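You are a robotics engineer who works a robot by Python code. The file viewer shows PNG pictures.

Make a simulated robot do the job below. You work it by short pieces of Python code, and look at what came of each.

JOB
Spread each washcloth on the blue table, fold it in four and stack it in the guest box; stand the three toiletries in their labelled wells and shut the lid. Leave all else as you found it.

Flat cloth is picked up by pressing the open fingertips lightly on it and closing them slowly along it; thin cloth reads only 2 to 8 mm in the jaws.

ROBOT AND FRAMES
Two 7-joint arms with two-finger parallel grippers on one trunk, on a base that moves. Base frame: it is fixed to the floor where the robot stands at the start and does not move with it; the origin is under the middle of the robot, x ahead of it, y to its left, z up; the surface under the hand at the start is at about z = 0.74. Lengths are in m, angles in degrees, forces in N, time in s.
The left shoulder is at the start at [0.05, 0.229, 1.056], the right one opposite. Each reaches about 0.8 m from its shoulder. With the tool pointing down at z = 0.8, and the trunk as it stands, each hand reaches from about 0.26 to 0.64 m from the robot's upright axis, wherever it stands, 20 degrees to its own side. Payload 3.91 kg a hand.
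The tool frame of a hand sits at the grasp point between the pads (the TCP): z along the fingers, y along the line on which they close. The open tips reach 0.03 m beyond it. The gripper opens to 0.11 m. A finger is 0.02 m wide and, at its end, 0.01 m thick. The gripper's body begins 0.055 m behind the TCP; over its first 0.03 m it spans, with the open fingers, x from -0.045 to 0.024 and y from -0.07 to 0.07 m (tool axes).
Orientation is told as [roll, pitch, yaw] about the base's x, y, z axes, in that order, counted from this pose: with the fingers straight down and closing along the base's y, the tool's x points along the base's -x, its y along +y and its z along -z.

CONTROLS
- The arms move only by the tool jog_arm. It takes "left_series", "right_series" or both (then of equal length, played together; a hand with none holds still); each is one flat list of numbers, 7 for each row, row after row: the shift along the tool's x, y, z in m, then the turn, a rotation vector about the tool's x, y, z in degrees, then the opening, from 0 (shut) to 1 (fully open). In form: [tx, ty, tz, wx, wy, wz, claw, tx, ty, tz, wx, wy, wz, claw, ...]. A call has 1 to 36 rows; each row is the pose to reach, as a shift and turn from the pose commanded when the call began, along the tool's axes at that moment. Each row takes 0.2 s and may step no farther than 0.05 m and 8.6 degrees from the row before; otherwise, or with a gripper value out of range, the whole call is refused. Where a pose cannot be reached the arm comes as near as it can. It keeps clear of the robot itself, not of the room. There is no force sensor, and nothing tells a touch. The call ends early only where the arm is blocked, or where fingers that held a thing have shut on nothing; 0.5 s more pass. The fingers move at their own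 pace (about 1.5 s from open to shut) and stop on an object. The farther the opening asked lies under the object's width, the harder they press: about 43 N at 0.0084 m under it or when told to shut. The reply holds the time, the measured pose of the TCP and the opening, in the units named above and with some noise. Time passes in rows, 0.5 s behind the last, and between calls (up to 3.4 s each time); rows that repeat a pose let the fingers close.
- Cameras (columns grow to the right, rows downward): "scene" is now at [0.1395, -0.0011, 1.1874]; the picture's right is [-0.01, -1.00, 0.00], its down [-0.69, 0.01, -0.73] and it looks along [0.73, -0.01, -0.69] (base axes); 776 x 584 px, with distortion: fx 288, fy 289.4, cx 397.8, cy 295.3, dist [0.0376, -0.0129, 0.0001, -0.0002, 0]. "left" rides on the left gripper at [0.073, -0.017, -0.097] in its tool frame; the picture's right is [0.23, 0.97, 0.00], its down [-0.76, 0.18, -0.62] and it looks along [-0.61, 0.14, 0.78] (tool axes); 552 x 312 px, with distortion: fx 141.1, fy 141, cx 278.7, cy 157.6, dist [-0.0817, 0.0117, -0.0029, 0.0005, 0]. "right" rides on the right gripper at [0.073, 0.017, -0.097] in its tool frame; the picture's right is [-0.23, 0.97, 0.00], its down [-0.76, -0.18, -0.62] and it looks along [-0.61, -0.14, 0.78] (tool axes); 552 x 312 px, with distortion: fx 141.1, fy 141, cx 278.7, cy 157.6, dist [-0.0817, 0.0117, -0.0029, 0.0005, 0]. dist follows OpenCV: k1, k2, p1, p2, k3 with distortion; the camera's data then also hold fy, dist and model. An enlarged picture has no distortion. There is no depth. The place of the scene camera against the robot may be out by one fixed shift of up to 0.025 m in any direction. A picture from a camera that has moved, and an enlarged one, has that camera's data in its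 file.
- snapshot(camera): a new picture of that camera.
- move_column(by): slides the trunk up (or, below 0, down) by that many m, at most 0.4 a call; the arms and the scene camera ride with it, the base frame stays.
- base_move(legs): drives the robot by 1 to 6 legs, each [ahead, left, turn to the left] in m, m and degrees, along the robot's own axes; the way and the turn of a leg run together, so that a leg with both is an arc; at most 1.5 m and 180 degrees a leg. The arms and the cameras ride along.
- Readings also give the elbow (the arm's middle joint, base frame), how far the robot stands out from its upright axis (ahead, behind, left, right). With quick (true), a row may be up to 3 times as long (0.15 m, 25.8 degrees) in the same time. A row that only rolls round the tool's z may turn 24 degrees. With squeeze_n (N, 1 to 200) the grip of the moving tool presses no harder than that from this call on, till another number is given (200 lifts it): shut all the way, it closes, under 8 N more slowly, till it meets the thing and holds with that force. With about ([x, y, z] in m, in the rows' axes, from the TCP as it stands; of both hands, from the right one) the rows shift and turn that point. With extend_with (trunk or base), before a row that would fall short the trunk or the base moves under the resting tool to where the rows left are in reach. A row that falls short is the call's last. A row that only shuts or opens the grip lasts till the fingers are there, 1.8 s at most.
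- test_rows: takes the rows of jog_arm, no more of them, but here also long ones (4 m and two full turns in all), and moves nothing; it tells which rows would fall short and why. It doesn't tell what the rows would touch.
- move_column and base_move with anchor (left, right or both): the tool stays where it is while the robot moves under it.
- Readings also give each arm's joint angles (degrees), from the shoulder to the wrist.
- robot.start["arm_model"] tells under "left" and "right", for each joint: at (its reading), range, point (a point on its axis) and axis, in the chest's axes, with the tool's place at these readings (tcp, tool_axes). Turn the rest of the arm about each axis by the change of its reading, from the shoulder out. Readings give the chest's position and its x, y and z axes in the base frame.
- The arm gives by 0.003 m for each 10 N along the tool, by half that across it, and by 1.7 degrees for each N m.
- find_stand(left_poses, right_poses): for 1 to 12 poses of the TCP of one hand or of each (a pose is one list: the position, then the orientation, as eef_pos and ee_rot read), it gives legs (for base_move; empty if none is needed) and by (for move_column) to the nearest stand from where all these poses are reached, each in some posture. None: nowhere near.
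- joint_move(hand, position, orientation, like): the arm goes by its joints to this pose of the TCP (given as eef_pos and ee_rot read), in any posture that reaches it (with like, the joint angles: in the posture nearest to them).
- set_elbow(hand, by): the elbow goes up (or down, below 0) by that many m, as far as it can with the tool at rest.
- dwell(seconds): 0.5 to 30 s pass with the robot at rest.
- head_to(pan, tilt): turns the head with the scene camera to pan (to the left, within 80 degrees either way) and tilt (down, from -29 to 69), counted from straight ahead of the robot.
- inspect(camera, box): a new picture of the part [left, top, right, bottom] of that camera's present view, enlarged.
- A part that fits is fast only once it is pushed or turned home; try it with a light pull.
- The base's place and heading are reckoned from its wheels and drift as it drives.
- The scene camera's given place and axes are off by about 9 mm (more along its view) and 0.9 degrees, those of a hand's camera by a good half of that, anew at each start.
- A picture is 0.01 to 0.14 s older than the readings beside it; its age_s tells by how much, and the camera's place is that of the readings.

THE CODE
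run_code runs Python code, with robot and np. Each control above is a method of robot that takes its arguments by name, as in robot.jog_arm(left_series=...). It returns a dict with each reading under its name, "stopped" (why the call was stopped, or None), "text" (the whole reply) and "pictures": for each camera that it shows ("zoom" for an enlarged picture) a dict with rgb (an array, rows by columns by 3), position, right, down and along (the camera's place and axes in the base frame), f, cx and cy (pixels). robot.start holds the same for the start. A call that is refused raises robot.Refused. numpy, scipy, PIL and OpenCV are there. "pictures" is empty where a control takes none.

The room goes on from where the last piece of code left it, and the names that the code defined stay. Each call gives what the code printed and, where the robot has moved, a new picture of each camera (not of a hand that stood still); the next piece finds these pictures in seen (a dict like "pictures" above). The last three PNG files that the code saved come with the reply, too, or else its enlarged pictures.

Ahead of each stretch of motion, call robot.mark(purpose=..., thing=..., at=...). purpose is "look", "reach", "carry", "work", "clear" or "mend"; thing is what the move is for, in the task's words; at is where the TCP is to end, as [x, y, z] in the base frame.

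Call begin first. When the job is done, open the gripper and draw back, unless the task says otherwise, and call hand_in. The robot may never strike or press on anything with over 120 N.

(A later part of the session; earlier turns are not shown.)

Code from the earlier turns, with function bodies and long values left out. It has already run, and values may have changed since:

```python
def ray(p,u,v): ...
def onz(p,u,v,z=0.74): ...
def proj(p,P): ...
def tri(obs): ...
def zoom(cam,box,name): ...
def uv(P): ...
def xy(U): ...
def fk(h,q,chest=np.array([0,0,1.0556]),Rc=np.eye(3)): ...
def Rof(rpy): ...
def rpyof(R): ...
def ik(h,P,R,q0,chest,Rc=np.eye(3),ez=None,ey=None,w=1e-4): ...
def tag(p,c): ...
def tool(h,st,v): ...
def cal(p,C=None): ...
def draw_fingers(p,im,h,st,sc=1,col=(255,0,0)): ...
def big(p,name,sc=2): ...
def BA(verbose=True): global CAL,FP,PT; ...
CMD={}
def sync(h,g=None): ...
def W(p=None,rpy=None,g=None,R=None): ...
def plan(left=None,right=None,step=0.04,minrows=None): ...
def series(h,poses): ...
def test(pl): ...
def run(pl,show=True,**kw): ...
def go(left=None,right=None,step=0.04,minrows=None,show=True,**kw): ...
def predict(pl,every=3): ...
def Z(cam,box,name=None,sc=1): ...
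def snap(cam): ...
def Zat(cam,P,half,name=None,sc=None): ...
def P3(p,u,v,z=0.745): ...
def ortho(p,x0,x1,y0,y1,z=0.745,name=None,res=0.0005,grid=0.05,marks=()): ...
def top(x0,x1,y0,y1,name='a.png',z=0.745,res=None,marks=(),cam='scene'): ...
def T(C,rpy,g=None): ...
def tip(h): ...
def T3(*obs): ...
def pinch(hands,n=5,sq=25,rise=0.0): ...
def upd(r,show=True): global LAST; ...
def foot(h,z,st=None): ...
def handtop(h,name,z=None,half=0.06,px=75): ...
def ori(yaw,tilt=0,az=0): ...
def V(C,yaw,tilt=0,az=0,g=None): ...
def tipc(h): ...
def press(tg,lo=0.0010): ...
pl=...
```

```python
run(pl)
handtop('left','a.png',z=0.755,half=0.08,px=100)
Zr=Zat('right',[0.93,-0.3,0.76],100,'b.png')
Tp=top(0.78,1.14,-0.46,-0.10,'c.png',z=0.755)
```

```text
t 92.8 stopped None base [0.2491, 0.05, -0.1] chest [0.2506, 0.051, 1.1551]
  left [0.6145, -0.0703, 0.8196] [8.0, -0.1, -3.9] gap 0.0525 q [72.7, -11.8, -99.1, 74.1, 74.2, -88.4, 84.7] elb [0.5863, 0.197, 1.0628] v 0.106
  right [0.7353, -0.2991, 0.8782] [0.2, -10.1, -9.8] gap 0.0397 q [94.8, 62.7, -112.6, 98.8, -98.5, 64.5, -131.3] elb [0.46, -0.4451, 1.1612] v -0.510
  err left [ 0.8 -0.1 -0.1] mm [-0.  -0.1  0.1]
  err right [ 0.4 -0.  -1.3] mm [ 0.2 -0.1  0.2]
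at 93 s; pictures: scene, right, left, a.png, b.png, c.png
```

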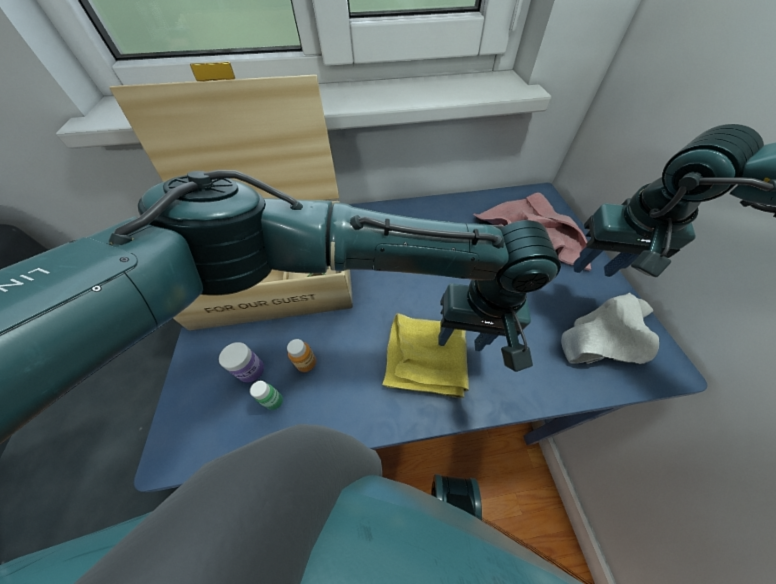

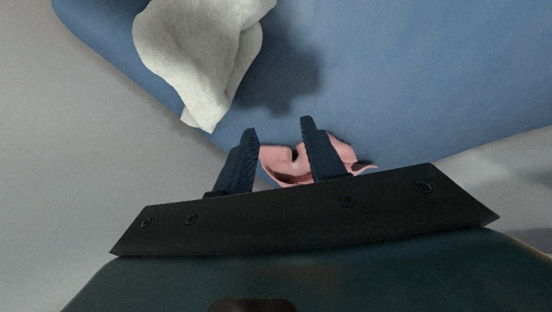

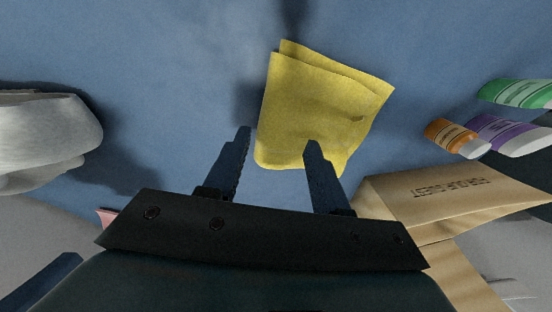

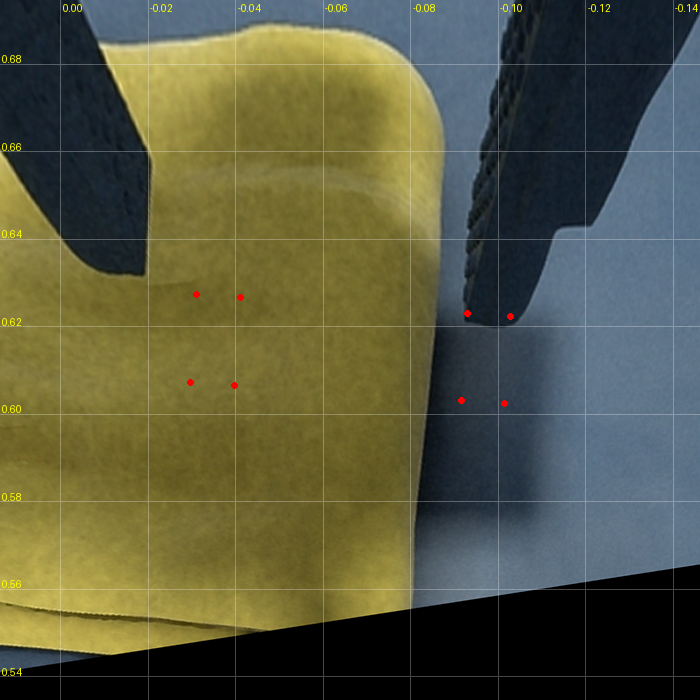

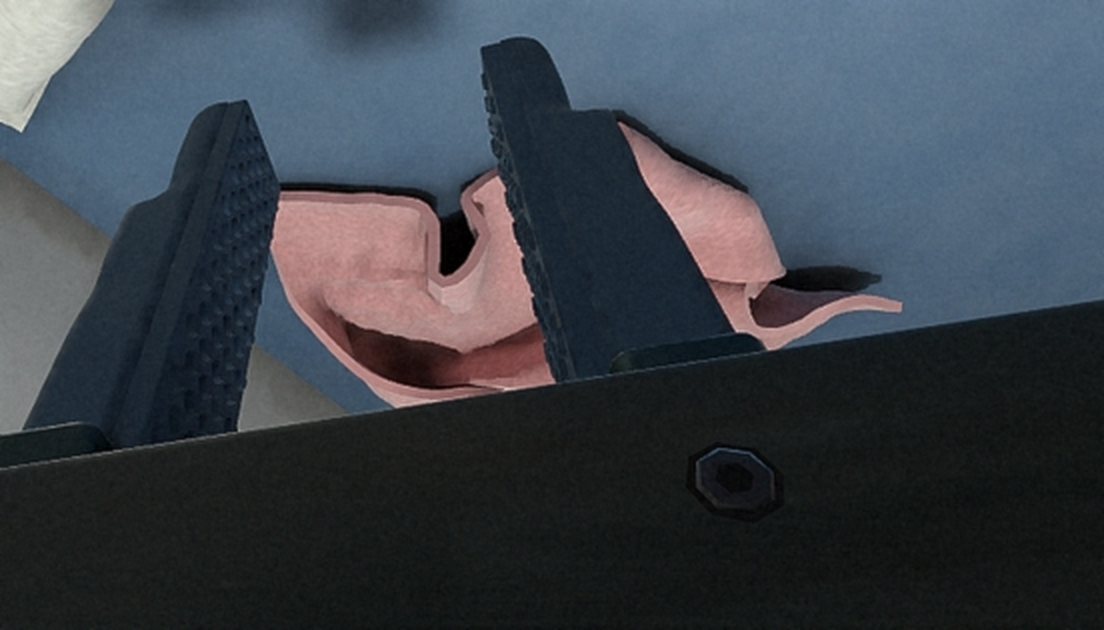

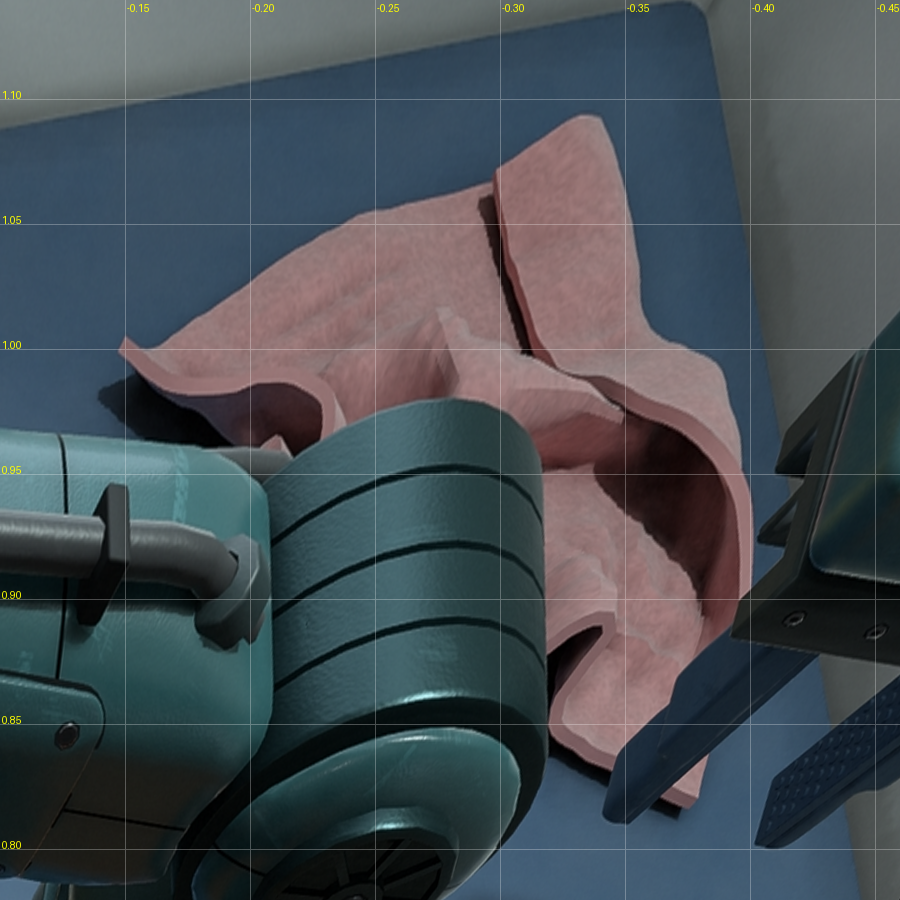

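```python
ok=press({'left':V([0.614,-0.065,0.7435],-5,8,85,0.046)})
robot.mark(purpose='work',thing='folded yellow washcloth: pinch the spine',at=list(CMD['left']['p']))
if ok: pinch(['left'],sq=10,n=6,rise=0.001)
Zl=Zat('left',tipc('left'),100,'b.png');Zs=Zat('scene',tipc('left')+[0,0.04,0],70,'a.png')
```

```text
{'left': (3.0, array([ 0.6149, -0.0659,  0.7465]))}
t 97.5 stopped None base [0.2491, 0.05, -0.1] chest [0.2501, 0.0511, 1.1551]
  left [0.615, -0.0694, 0.7779] [8.1, -0.2, -5.0] gap 0.0197 q [68.3, -12.7, -101.9, 69.5, 70.8, -84.7, 81.8] elb [0.5761, 0.1929, 1.041] v 0.104
  right [0.7348, -0.2986, 0.8792] [0.1, -10.2, -9.8] gap 0.0397 q [94.9, 62.7, -112.6, 99.0, -98.5, 64.6, -131.2] elb [0.46, -0.4451, 1.1612] v -0.510
  err left [ 1.4 -0.2  3.7] mm [ 0.1 -0.2  0. ]
at 98 s; pictures: scene, left, b.png, a.png
```

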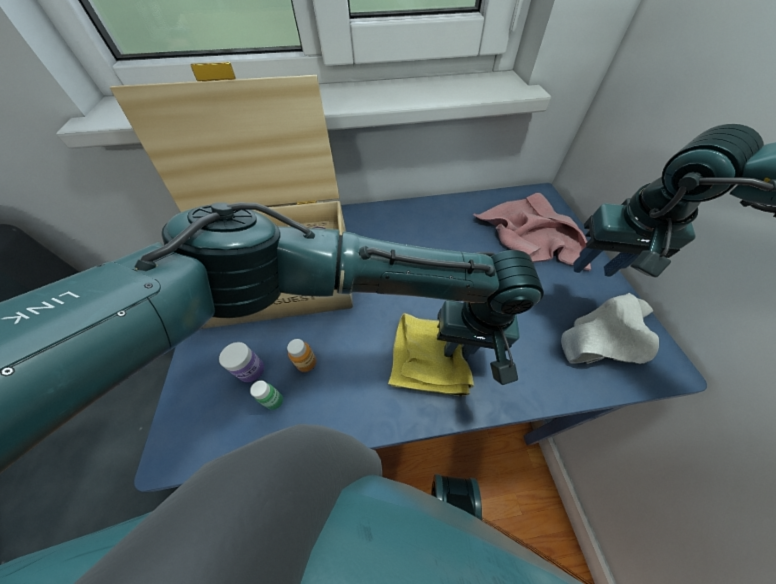

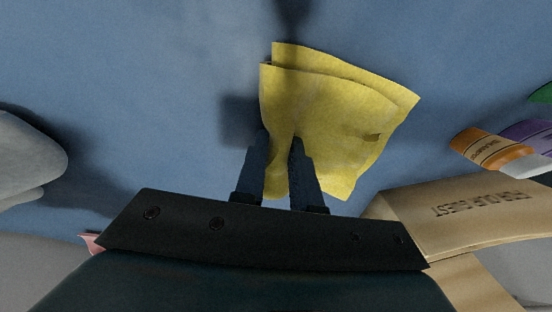

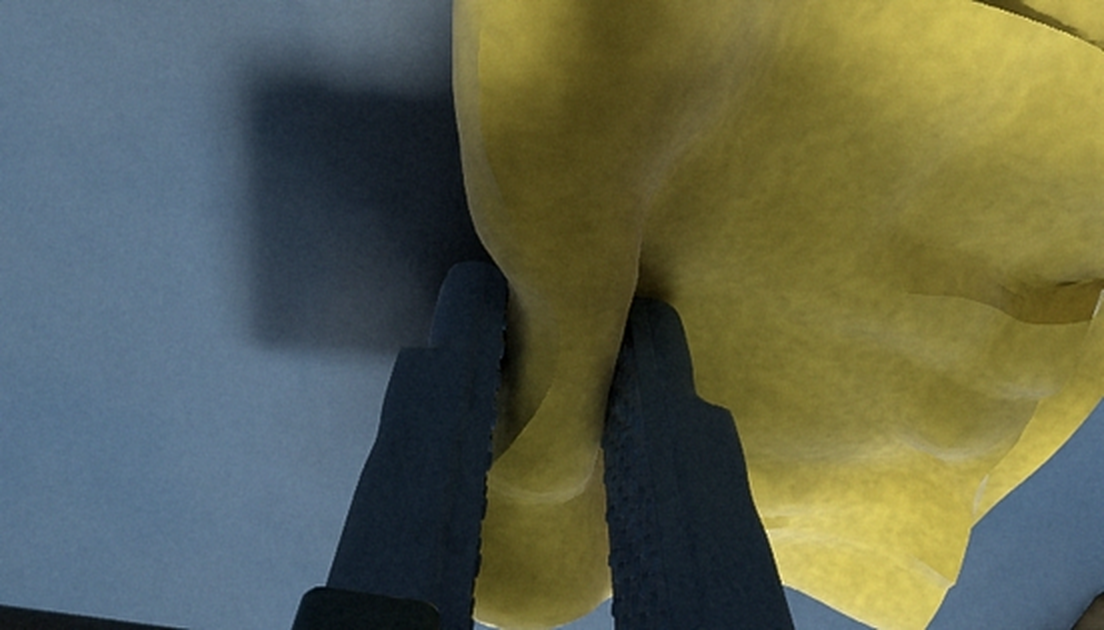

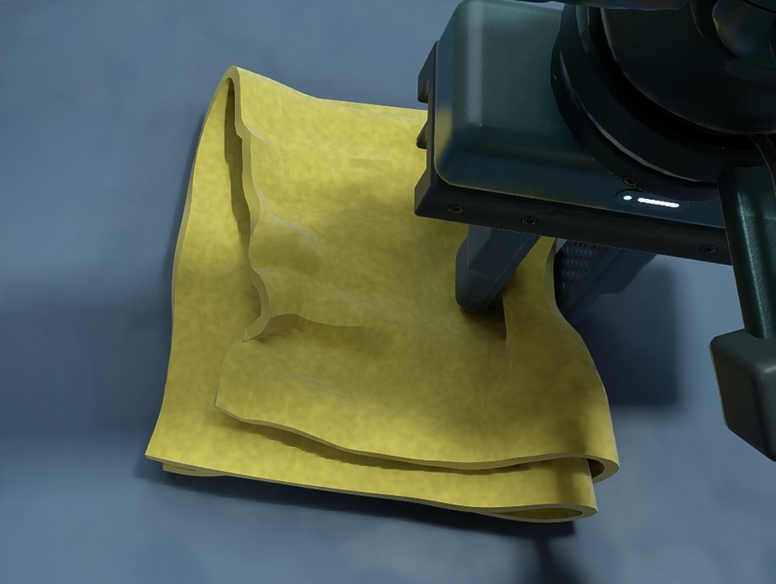

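```python
BA_=np.radians(10.4);BO=np.array([0.7201,0.1329])
def bx(a,b,z): return np.array([BO[0]+a*np.cos(BA_)-b*np.sin(BA_),BO[1]+a*np.sin(BA_)+b*np.cos(BA_),z])
def ib(P): d=np.array(P[:2])-BO;return np.array([d[0]*np.cos(BA_)+d[1]*np.sin(BA_),-d[0]*np.sin(BA_)+d[1]*np.cos(BA_),*P[2:]])
print({k:ib(PT[k]).round(3) for k in('FLtop','BRtop','BLtop','wS','wH','divB','floorBL','lidR','lidL')})
robot.mark(purpose='carry',thing='folded yellow washcloth, into the guest box',at=list(bx(0.104,0.165,0.79)))
go(left=[V([0.616,-0.058,0.80],-4,8,86),V([0.635,-0.01,0.93],0,4,90)],step=[0.018,0.03])
Zl=Zat('left',tipc('left')-[0,0,0.05],110,'b.png');Zs=Zat('scene',tipc('left')+[0,0.02,-0.05],80,'a.png');Zr=Zat('right',tipc('left')+[0,0.02,-0.05],70,'c.png')
```

```text
{'FLtop': array([0.   , 0.318, 0.846]), 'BRtop': array([ 0.209, -0.   ,  0.846]), 'BLtop': array([0.203, 0.318, 0.849]), 'wS': array([0.157, 0.06 , 0.802]), 'wH': array([0.092, 0.06 , 0.802]), 'divB': array([0.2  , 0.116, 0.813]), 'floorBL': array([0.202, 0.313, 0.746]), 'lidR': array([0.257, 0.   , 1.055]), 'lidL': array([0.262, 0.32 , 1.052])}
t 99.9 stopped None base [0.2491, 0.05, -0.1] chest [0.2507, 0.0509, 1.1557]
  left [0.6355, -0.0122, 0.9607] [4.2, -0.3, -0.2] gap 0.0114 q [84.9, 2.3, -85.7, 91.9, 84.7, -98.5, 88.9] elb [0.61, 0.273, 1.13] v 0.178
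  right [0.7352, -0.2988, 0.8789] [0.1, -10.1, -9.8] gap 0.0397 q [94.8, 62.6, -112.7, 98.9, -98.6, 64.5, -131.2] elb [0.46, -0.4451, 1.1612] v -0.510
  err left [ 0.5 -0.1  0.8] mm [ 0.2 -0.3 -0.2]
at 101 s; pictures: scene, left, b.png, a.png, c.png
```

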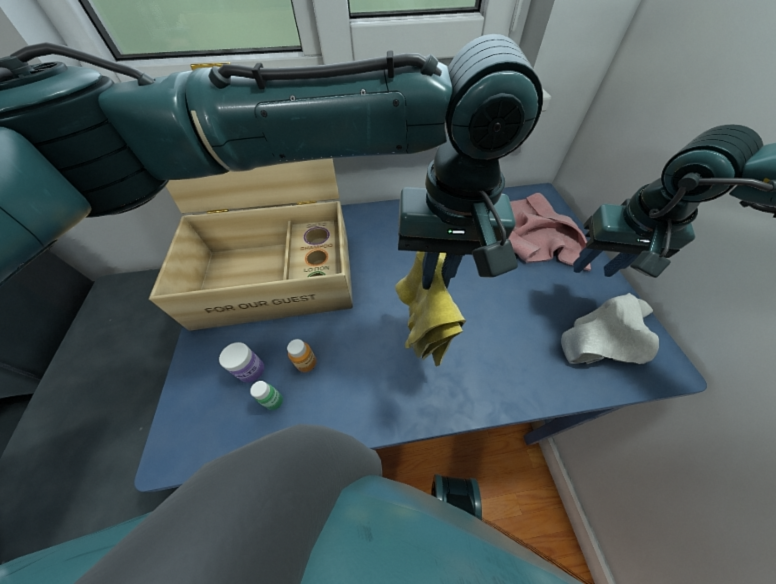

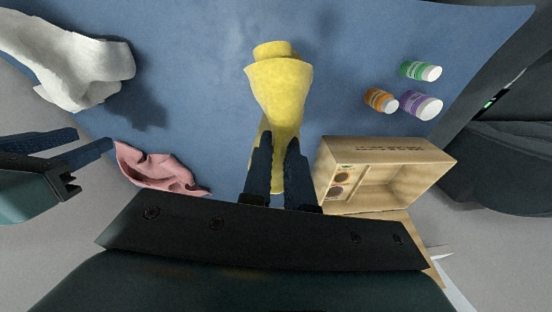

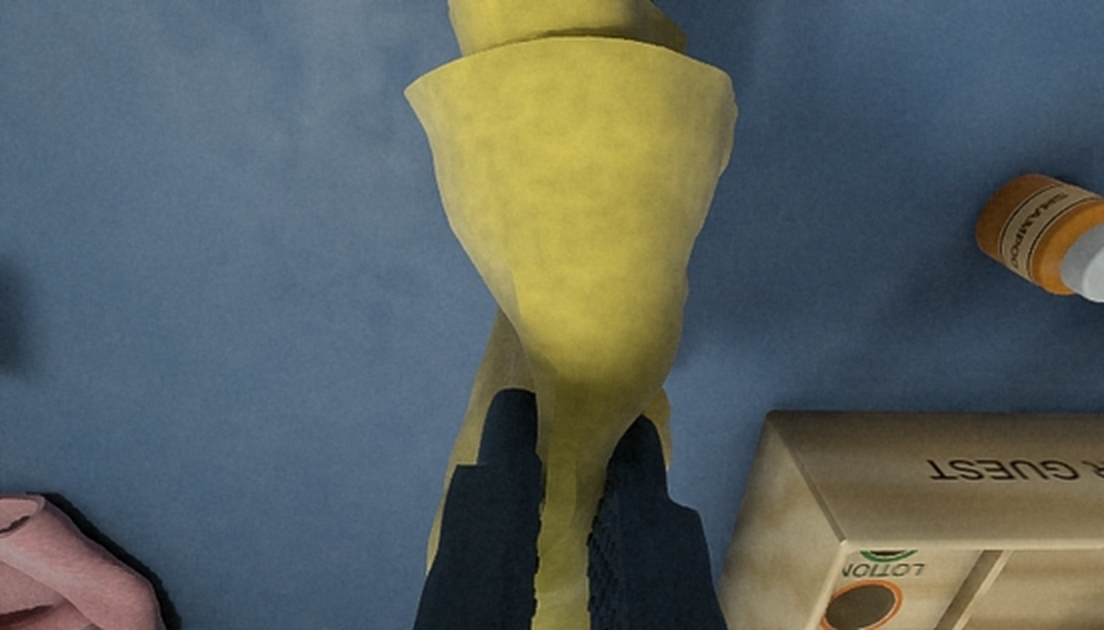

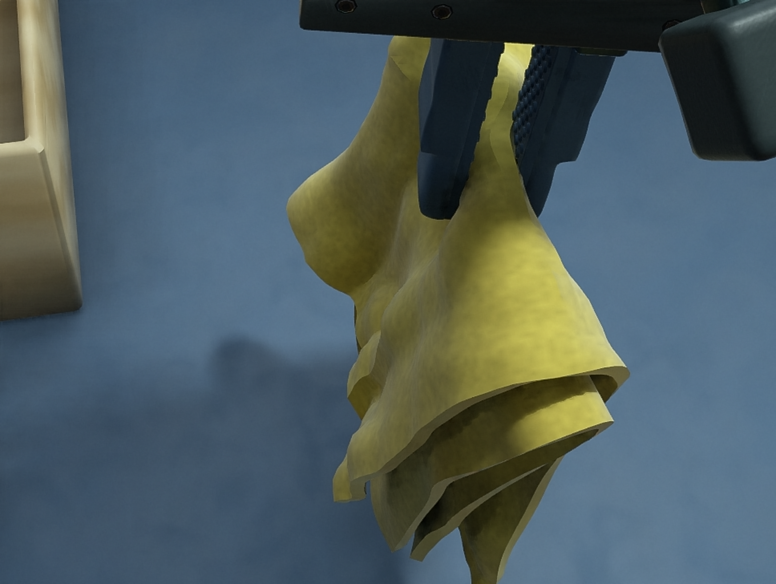

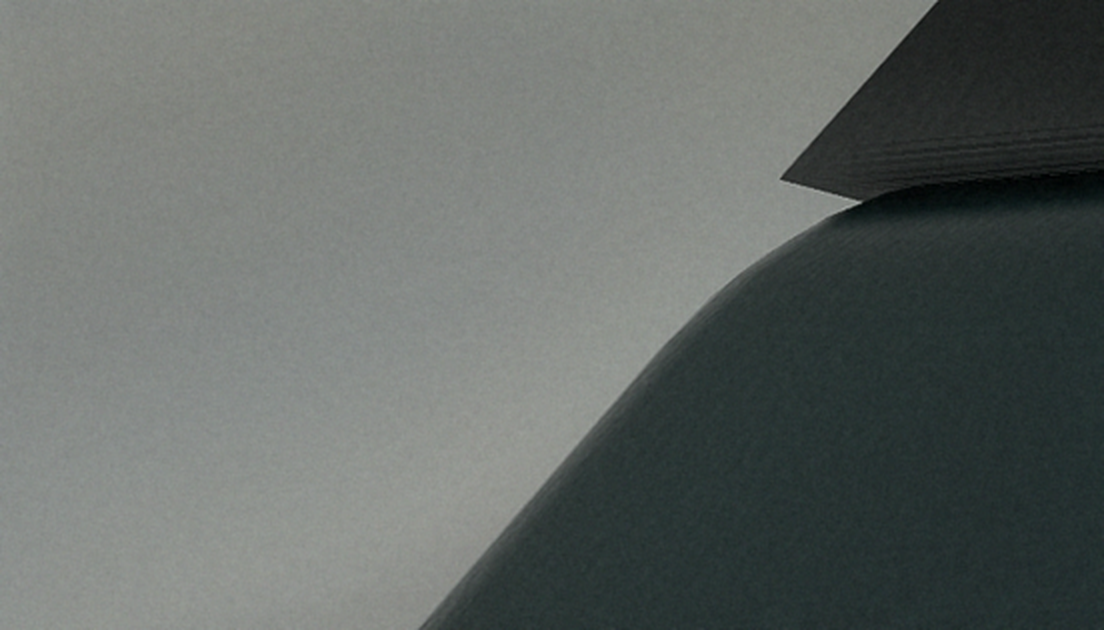

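```python
Y=10.4
pl=plan(left=[V(bx(0.095,-0.075,0.92),9),V(bx(0.104,0.03,0.895),Y),V(bx(0.104,0.13,0.858),Y),V(bx(0.104,0.21,0.808),Y),V(bx(0.104,0.258,0.774),Y)],step=[0.035,0.028,0.025,0.022,0.018])
test(pl);run(pl)
Zl=Zat('left',tipc('left'),130,'b.png');Zs=Zat('scene',bx(0.1,0.2,0.78),90,'a.png')
```

```text
25 rows: every row is in reach
t 106.5 stopped None base [0.2491, 0.05, -0.1] chest [0.2506, 0.0507, 1.1559]
  left [0.7767, 0.405, 0.804] [-0.1, -0.1, 10.3] gap 0.0114 q [68.9, 49.1, -86.2, 71.8, 80.5, -74.0, 33.8] elb [0.504, 0.5011, 1.0791] v 0.419
  right [0.7352, -0.2987, 0.8788] [0.1, -10.1, -9.8] gap 0.0397 q [94.8, 62.6, -112.7, 98.9, -98.6, 64.5, -131.2] elb [0.46, -0.4451, 1.1612] v -0.510
  err left [ 0.9 -0.4  0. ] mm [-0.1 -0.1 -0.1]
at 107 s; pictures: scene, left, b.png, a.png
```

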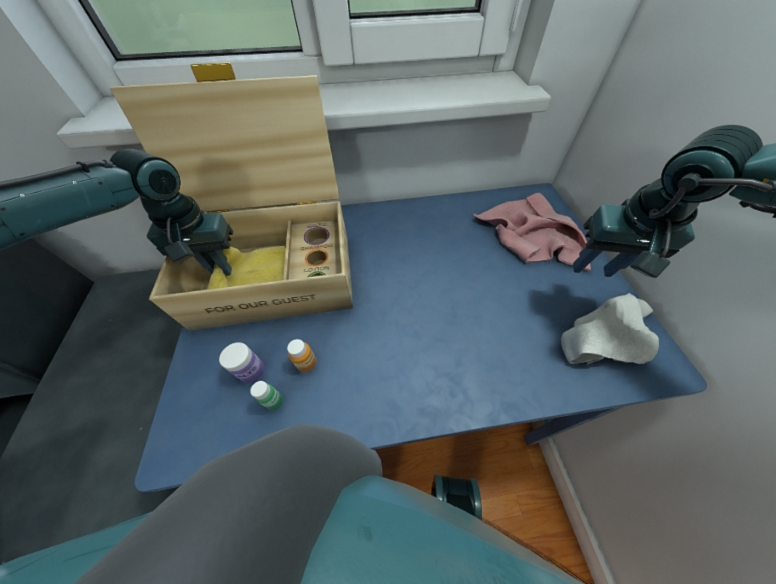

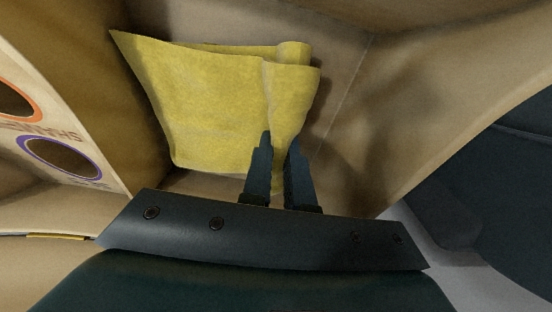

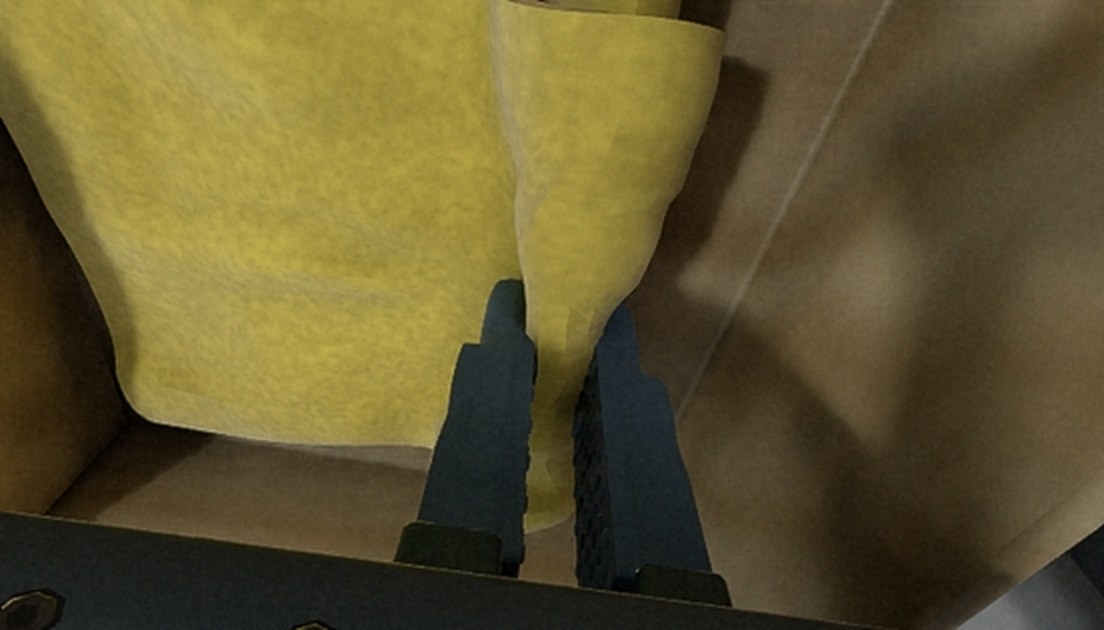

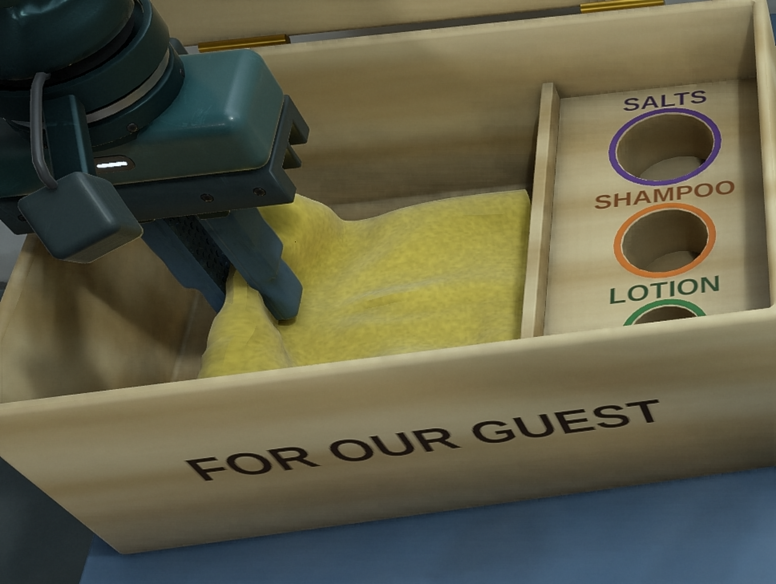

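```python
go(left=[V(bx(0.104,0.268,0.773),Y)],step=0.01,show=False)
robot.mark(purpose='clear',thing='folded yellow washcloth',at=list(bx(0.104,0.26,0.90)))
go(left=[V(bx(0.104,0.269,0.774),Y,g=0.038),V(bx(0.104,0.266,0.82),Y),V(bx(0.09,0.24,0.885),Y)],minrows=[3,2,2],step=0.03)
Zl=Zat('left',bx(0.1,0.22,0.76),90,'b.png');Zs=Zat('scene',bx(0.1,0.2,0.78),90,'a.png')
Tp=top(0.78,1.14,-0.46,-0.10,'c.png',z=0.755)
```

```text
t 109.9 stopped None base [0.2491, 0.05, -0.1] chest [0.2505, 0.0507, 1.1559]
  left [0.7662, 0.3848, 0.9156] [0.0, -0.2, 10.4] gap 0.0382 q [79.1, 53.7, -83.0, 84.2, 83.6, -87.4, 40.6] elb [0.497, 0.518, 1.12] v 0.437
  right [0.7351, -0.2987, 0.8788] [0.1, -10.1, -9.8] gap 0.0397 q [94.8, 62.6, -112.7, 98.9, -98.6, 64.5, -131.2] elb [0.4611, -0.4449, 1.1609] v -0.510
  err left [ 0.9 -0.4  0.6] mm [ 0.  -0.2  0. ]
at 110 s; pictures: scene, left, b.png, a.png, c.png
```

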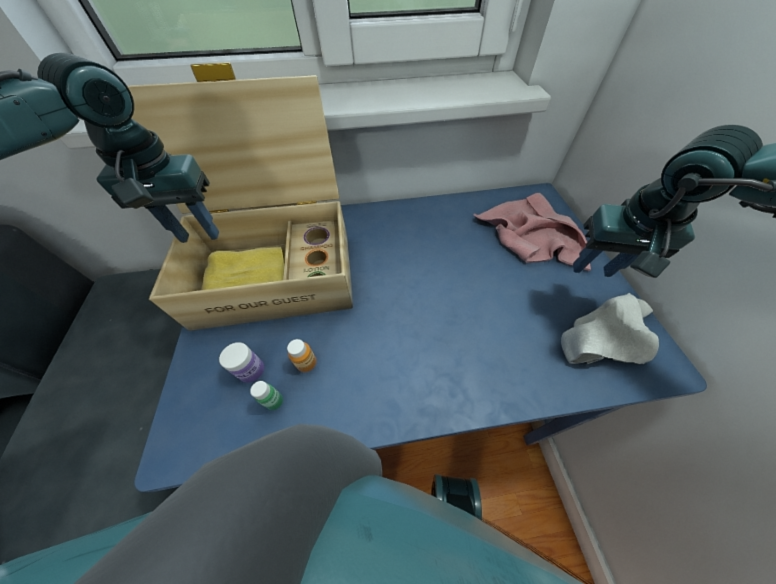

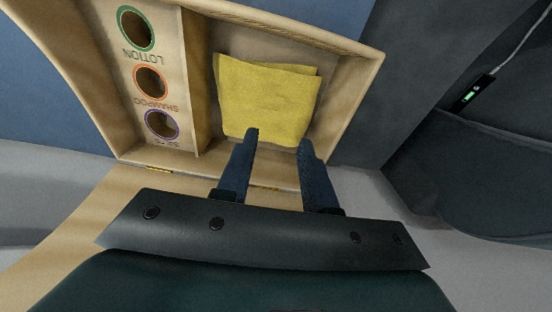

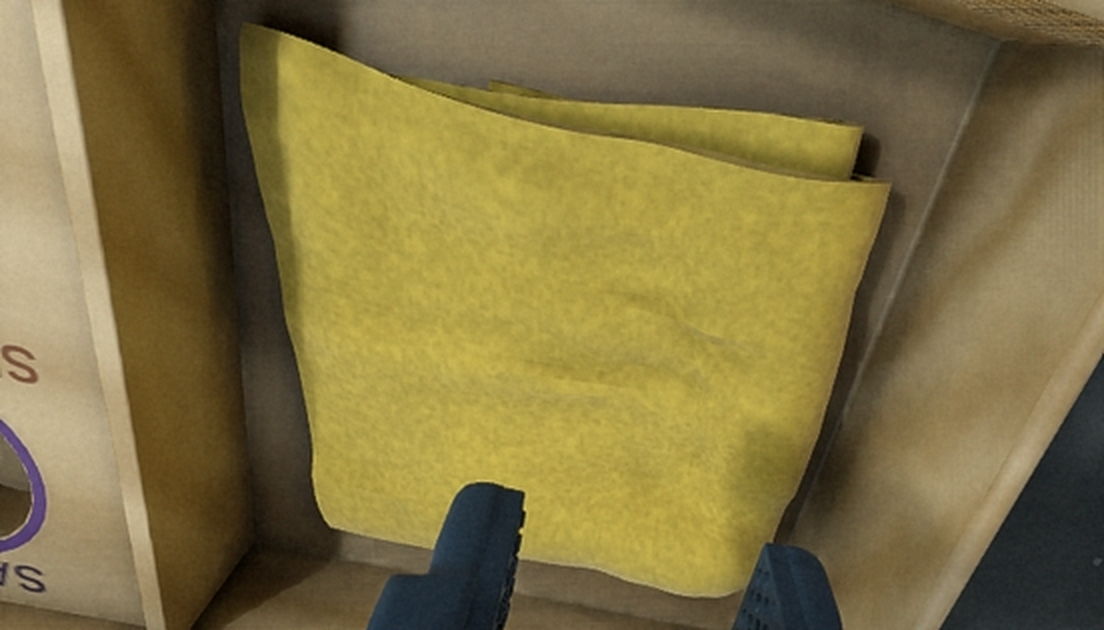

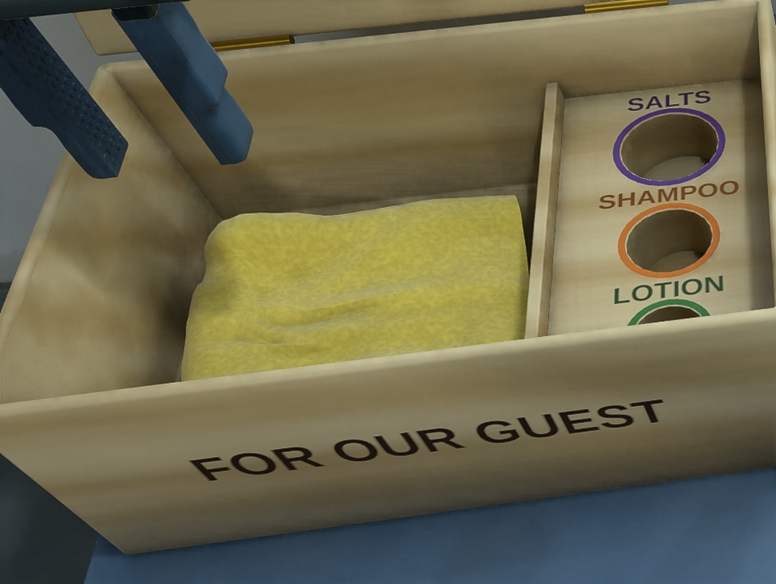

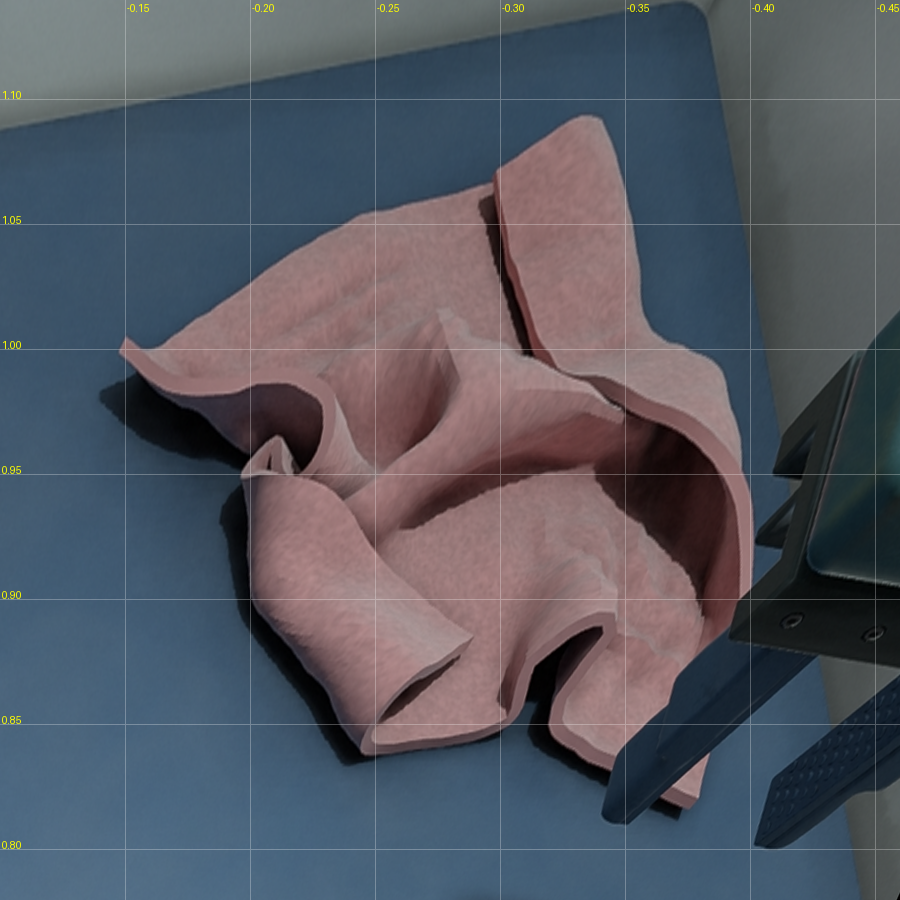

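```python
Lb=snap('left');ortho(Zl,0.66,0.92,0.22,0.48,0.765,'a.png',0.0004,marks=[bx(a,b,0) for a in(.008,.2) for b in(.12,.311)])
robot.mark(purpose='reach',thing='pink washcloth, free corner',at=[0.835,-0.372,0.775])
pl=plan(right=[V([0.80,-0.355,0.81],-10,18,-10,0.042),V([0.838,-0.372,0.778],-10,22,-10)],step=0.03)
test(pl);predict(pl,2)
```

```text
5 rows: every row is in reach
right 1 [ 0.77  -0.336  0.854] [  91.   61. -113.   89. -100.   56. -137.] e0.000 [ 0.467 -0.441  1.151] v-0.506
right 3 [ 0.812 -0.364  0.82 ] [  85.   56. -113.   77. -100.   46. -142.] e0.000 [ 0.488 -0.425  1.132] v-0.494
right 4 [ 0.827 -0.37   0.806] [  83.   54. -112.   71.  -99.   43. -144.] e0.000 [ 0.498 -0.416  1.122] v-0.487
at 110 s; pictures: scene, a.png
```

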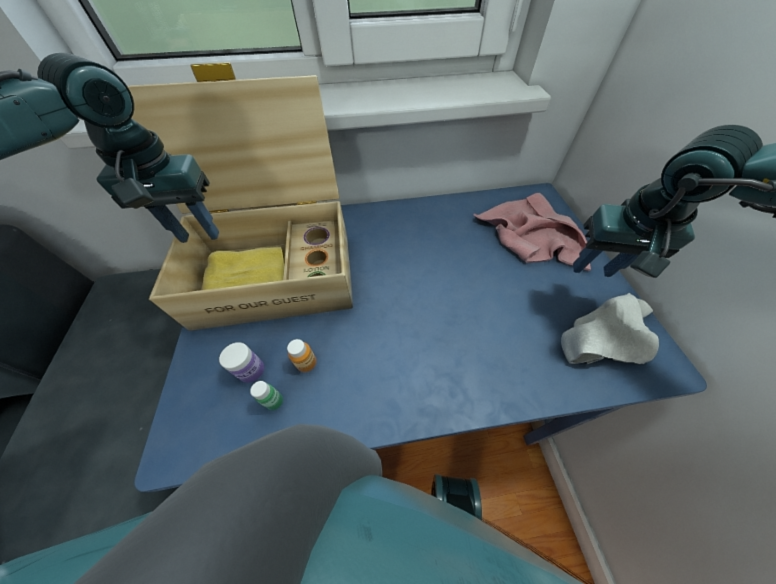

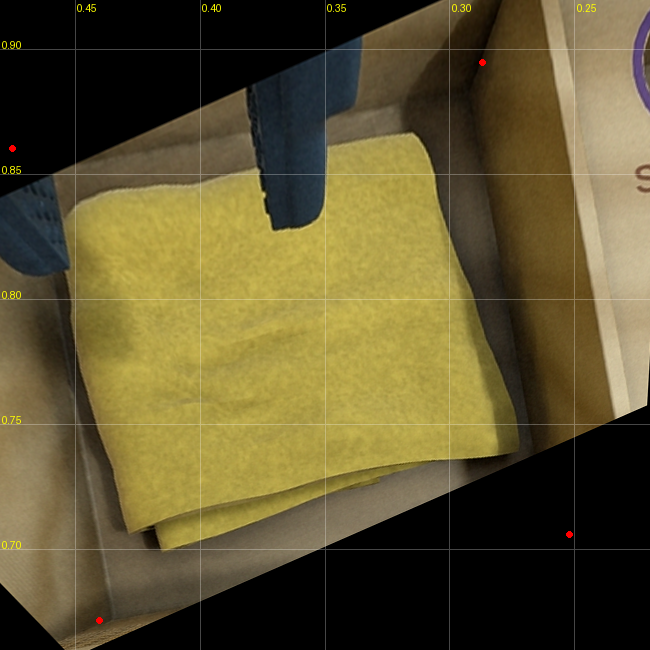

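```python
Zl=Zat('left',[0.725,0.345,0.76],56,'a.png',sc=2)
ortho(Zl,0.67,0.79,0.25,0.45,0.757,'b.png',0.0002,grid=0.02);
```

```text
at 110 s; pictures: a.png, b.png
```

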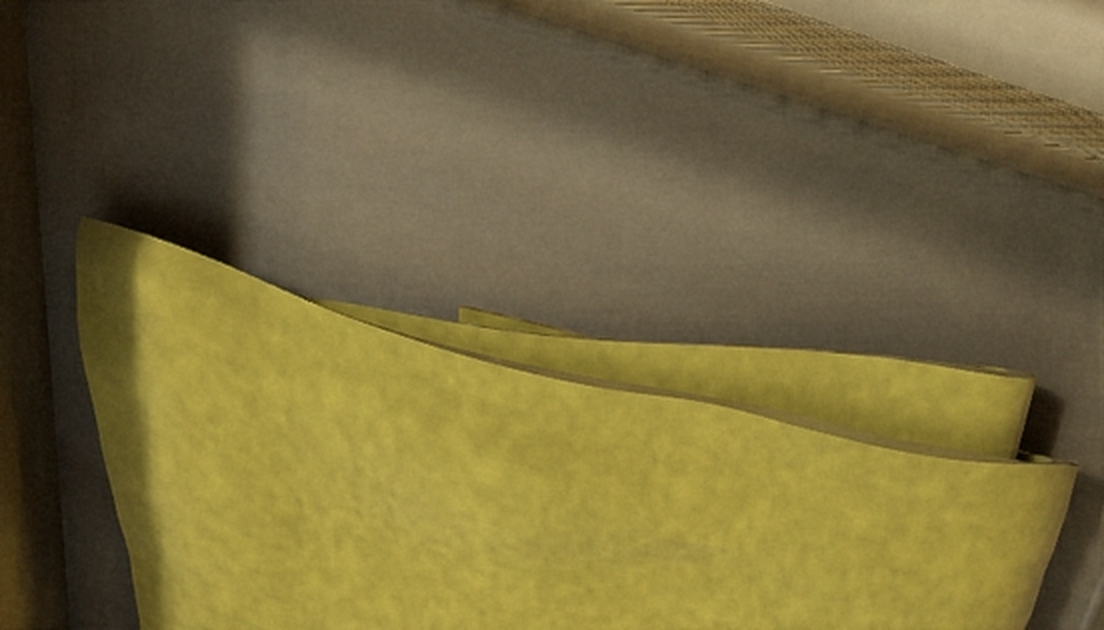

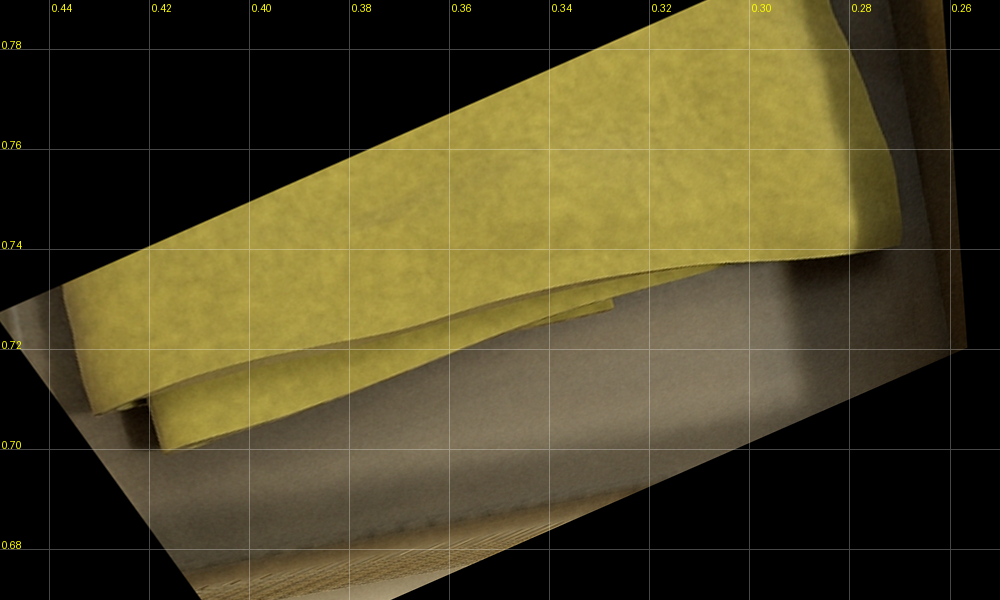

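```python
robot.mark(purpose='mend',thing='folded yellow washcloth: even out the second fold',at=list(bx(0.107,0.157,0.78)))
go(left=[V(bx(0.105,0.17,0.83),Y,g=0.032),V(bx(0.107,0.159,0.785),Y)],step=[0.03,0.02])
p=handtop('left','a.png',z=0.757,half=0.07,px=100)
Zl=Zat('left',tipc('left'),130,'b.png')
```

```text
t 111.8 stopped None base [0.2491, 0.05, -0.1] chest [0.2508, 0.0507, 1.1553]
  left [0.798, 0.3086, 0.8146] [0.0, -0.1, 10.5] gap 0.0323 q [71.3, 37.9, -86.8, 70.9, 78.5, -77.3, 44.3] elb [0.5441, 0.4548, 1.0739] v 0.367
  right [0.7351, -0.2987, 0.8789] [0.1, -10.1, -9.8] gap 0.0397 q [94.9, 62.6, -112.7, 99.0, -98.6, 64.6, -131.2] elb [0.46, -0.445, 1.1613] v -0.509
  err left [ 1.4 -0.  -0.4] mm [ 0.  -0.1  0.1]
at 112 s; pictures: scene, left, a.png, b.png
```

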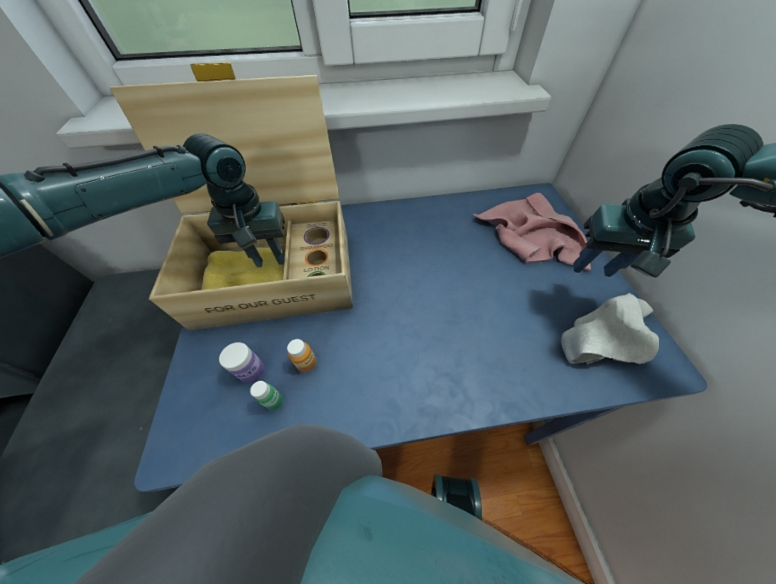

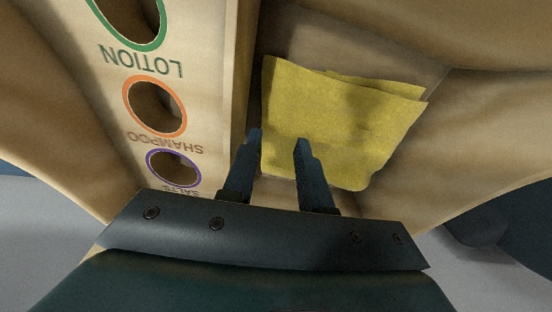

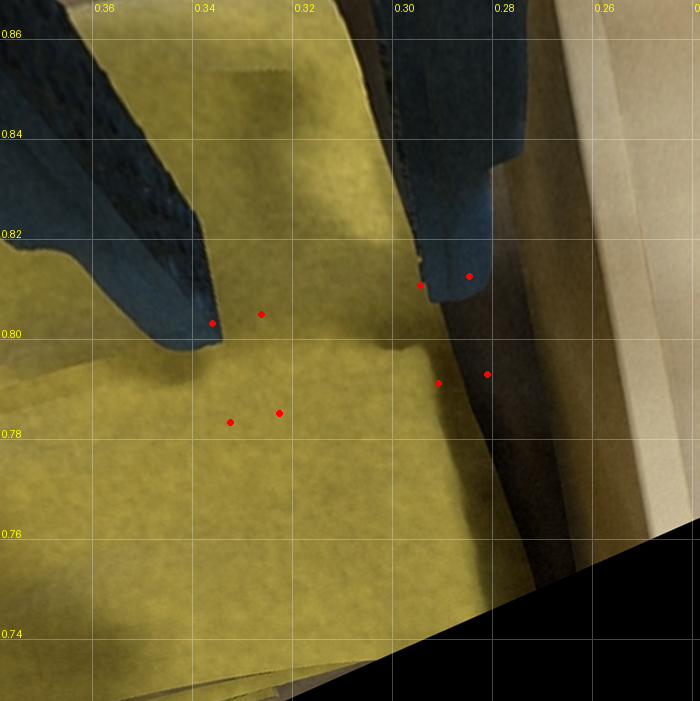

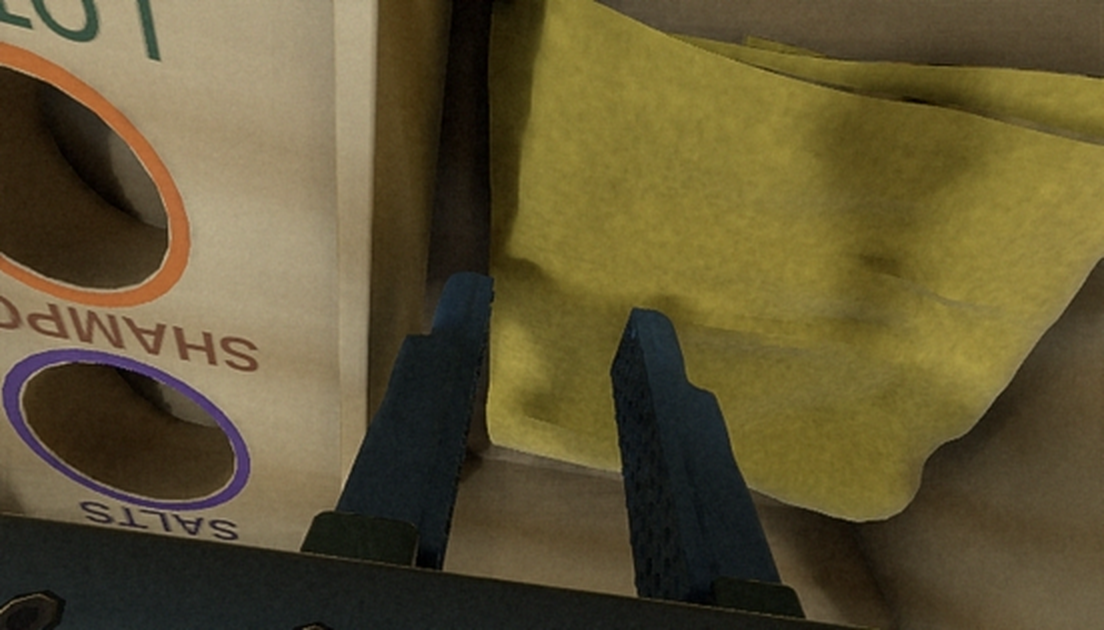

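```python
ok=press({'left':V(bx(0.105,0.1565,0.7485),Y)})
if ok: pinch(['left'],sq=10,n=4)
Zl=Zat('left',tipc('left'),130,'b.png');Zs=Zat('scene',bx(0.1,0.2,0.78),90,'a.png')
```

```text
err left [1.5 0.2 4.8] mm [ 0.4 -0.3  0.3]
{'left': (4.8, array([0.7968, 0.3062, 0.7533]))}
t 115.6 stopped stopped in row 2 (left hand): the held thing left the tool; the commanded pose is now the measured one base [0.2491, 0.05, -0.1] chest [0.2505, 0.0506, 1.1551]
  left [0.797, 0.3085, 0.7841] [1.1, -0.5, 10.7] gap 0.0149 q [68.4, 36.0, -87.2, 68.0, 76.1, -74.7, 44.2] elb [0.545, 0.4462, 1.0591] v 0.359
  right [0.7347, -0.299, 0.879] [0.1, -10.1, -9.8] gap 0.0397 q [94.9, 62.6, -112.7, 99.0, -98.5, 64.6, -131.2] elb [0.46, -0.445, 1.1613] v -0.509
STOPPED time: 115.6
left_eef_pos: [0.797, 0.3085, 0.7841]
left_ee_rot: [1.1, -0.5, 10.7]
left_finger_gap: 0.0149
left_joint angles: [68.4, 36.0, -87.2, 68.0, 76.1, -74.7, 44.2]
left_elbow: [0.545, 0.4462, 1.0591]
right_eef_pos: [0.7347, -0.299, 0.879]
right_ee_rot: [0.1, -10.1, -9.8]
right_finger_gap: 0.0397
right_joint angles: [94.9, 62.6, -112.7, 99.0, -98.5, 64.6, -131.2]
right_elbow: [0.46, -0.445, 1.1613]
left joints allow a turn about the tool's z of: [210.0, -130.0]
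trunk travel left (down, up): [-0.375, 0.128]
robot x, y, heading: [0.2491, 0.05, -0.1]
stands out: [0.59, 0.3, 0.46, 0.56]
chest position: [0.2505, 0.0506, 1.1551]
chest axes: [[1.0, 0.001, 0.0005], [-0.001, 1.0, 0.0002], [-0.0005, -0.0002, 1.0]]
head pan, tilt: [0.0, 55.0]
stopped in row 2 (left hand): the held thing left the tool; the commanded pose is now the measured one
Traceback (most recent call last):
  File "code54", line 3, in <module>
    if ok: pinch(['left'],sq=10,n=4)
           ~~~~~^^^^^^^^^^^^^^^^^^^^
  File "code26", line 9, in pinch
    return run(pl,squeeze_n=sq)
  File "code17", line 59, in run
    raise RuntimeError('stopped')
RuntimeError: stopped
at 116 s; pictures: scene, left
```

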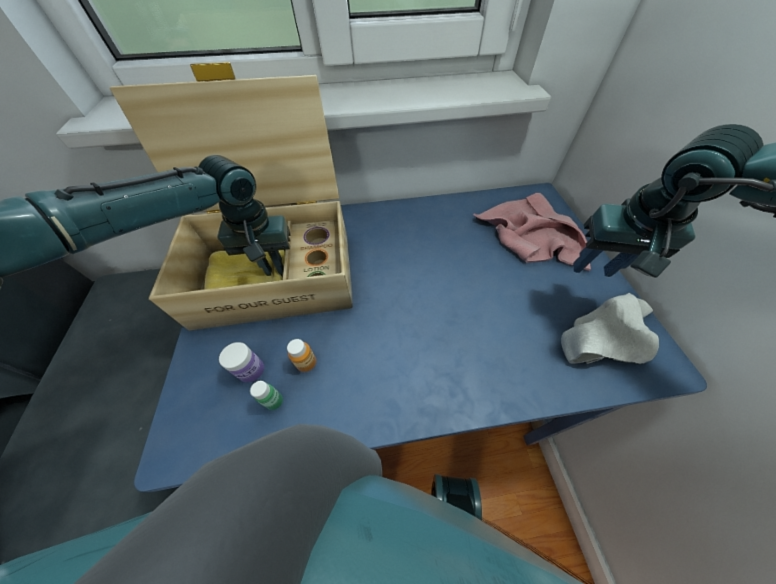

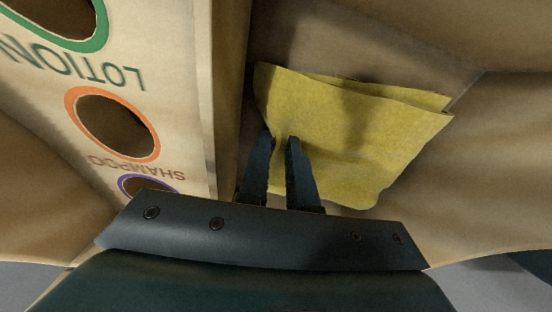

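```python
CMD['left']['g']=0.016
go(left=[W(g=0)],squeeze_n=12)
Zl=Zat('left',tipc('left'),110,'b.png');Zs=Zat('scene',bx(0.1,0.2,0.78),70,'a.png')
```

```text
t 116.6 stopped None base [0.2491, 0.05, -0.1] chest [0.2506, 0.0507, 1.1552]
  left [0.7975, 0.3079, 0.7843] [0.9, -0.7, 10.8] gap 0.0053 q [68.3, 36.0, -87.2, 68.0, 76.0, -74.5, 44.3] elb [0.545, 0.4462, 1.0591] v 0.359
  right [0.7349, -0.2988, 0.8791] [0.2, -10.1, -9.8] gap 0.0397 q [94.9, 62.6, -112.7, 99.0, -98.5, 64.6, -131.2] elb [0.46, -0.445, 1.1613] v -0.509
  err left [ 0.5 -0.6  0.2] mm [-0.2 -0.2  0.1]
at 117 s; pictures: scene, left, b.png, a.png
```

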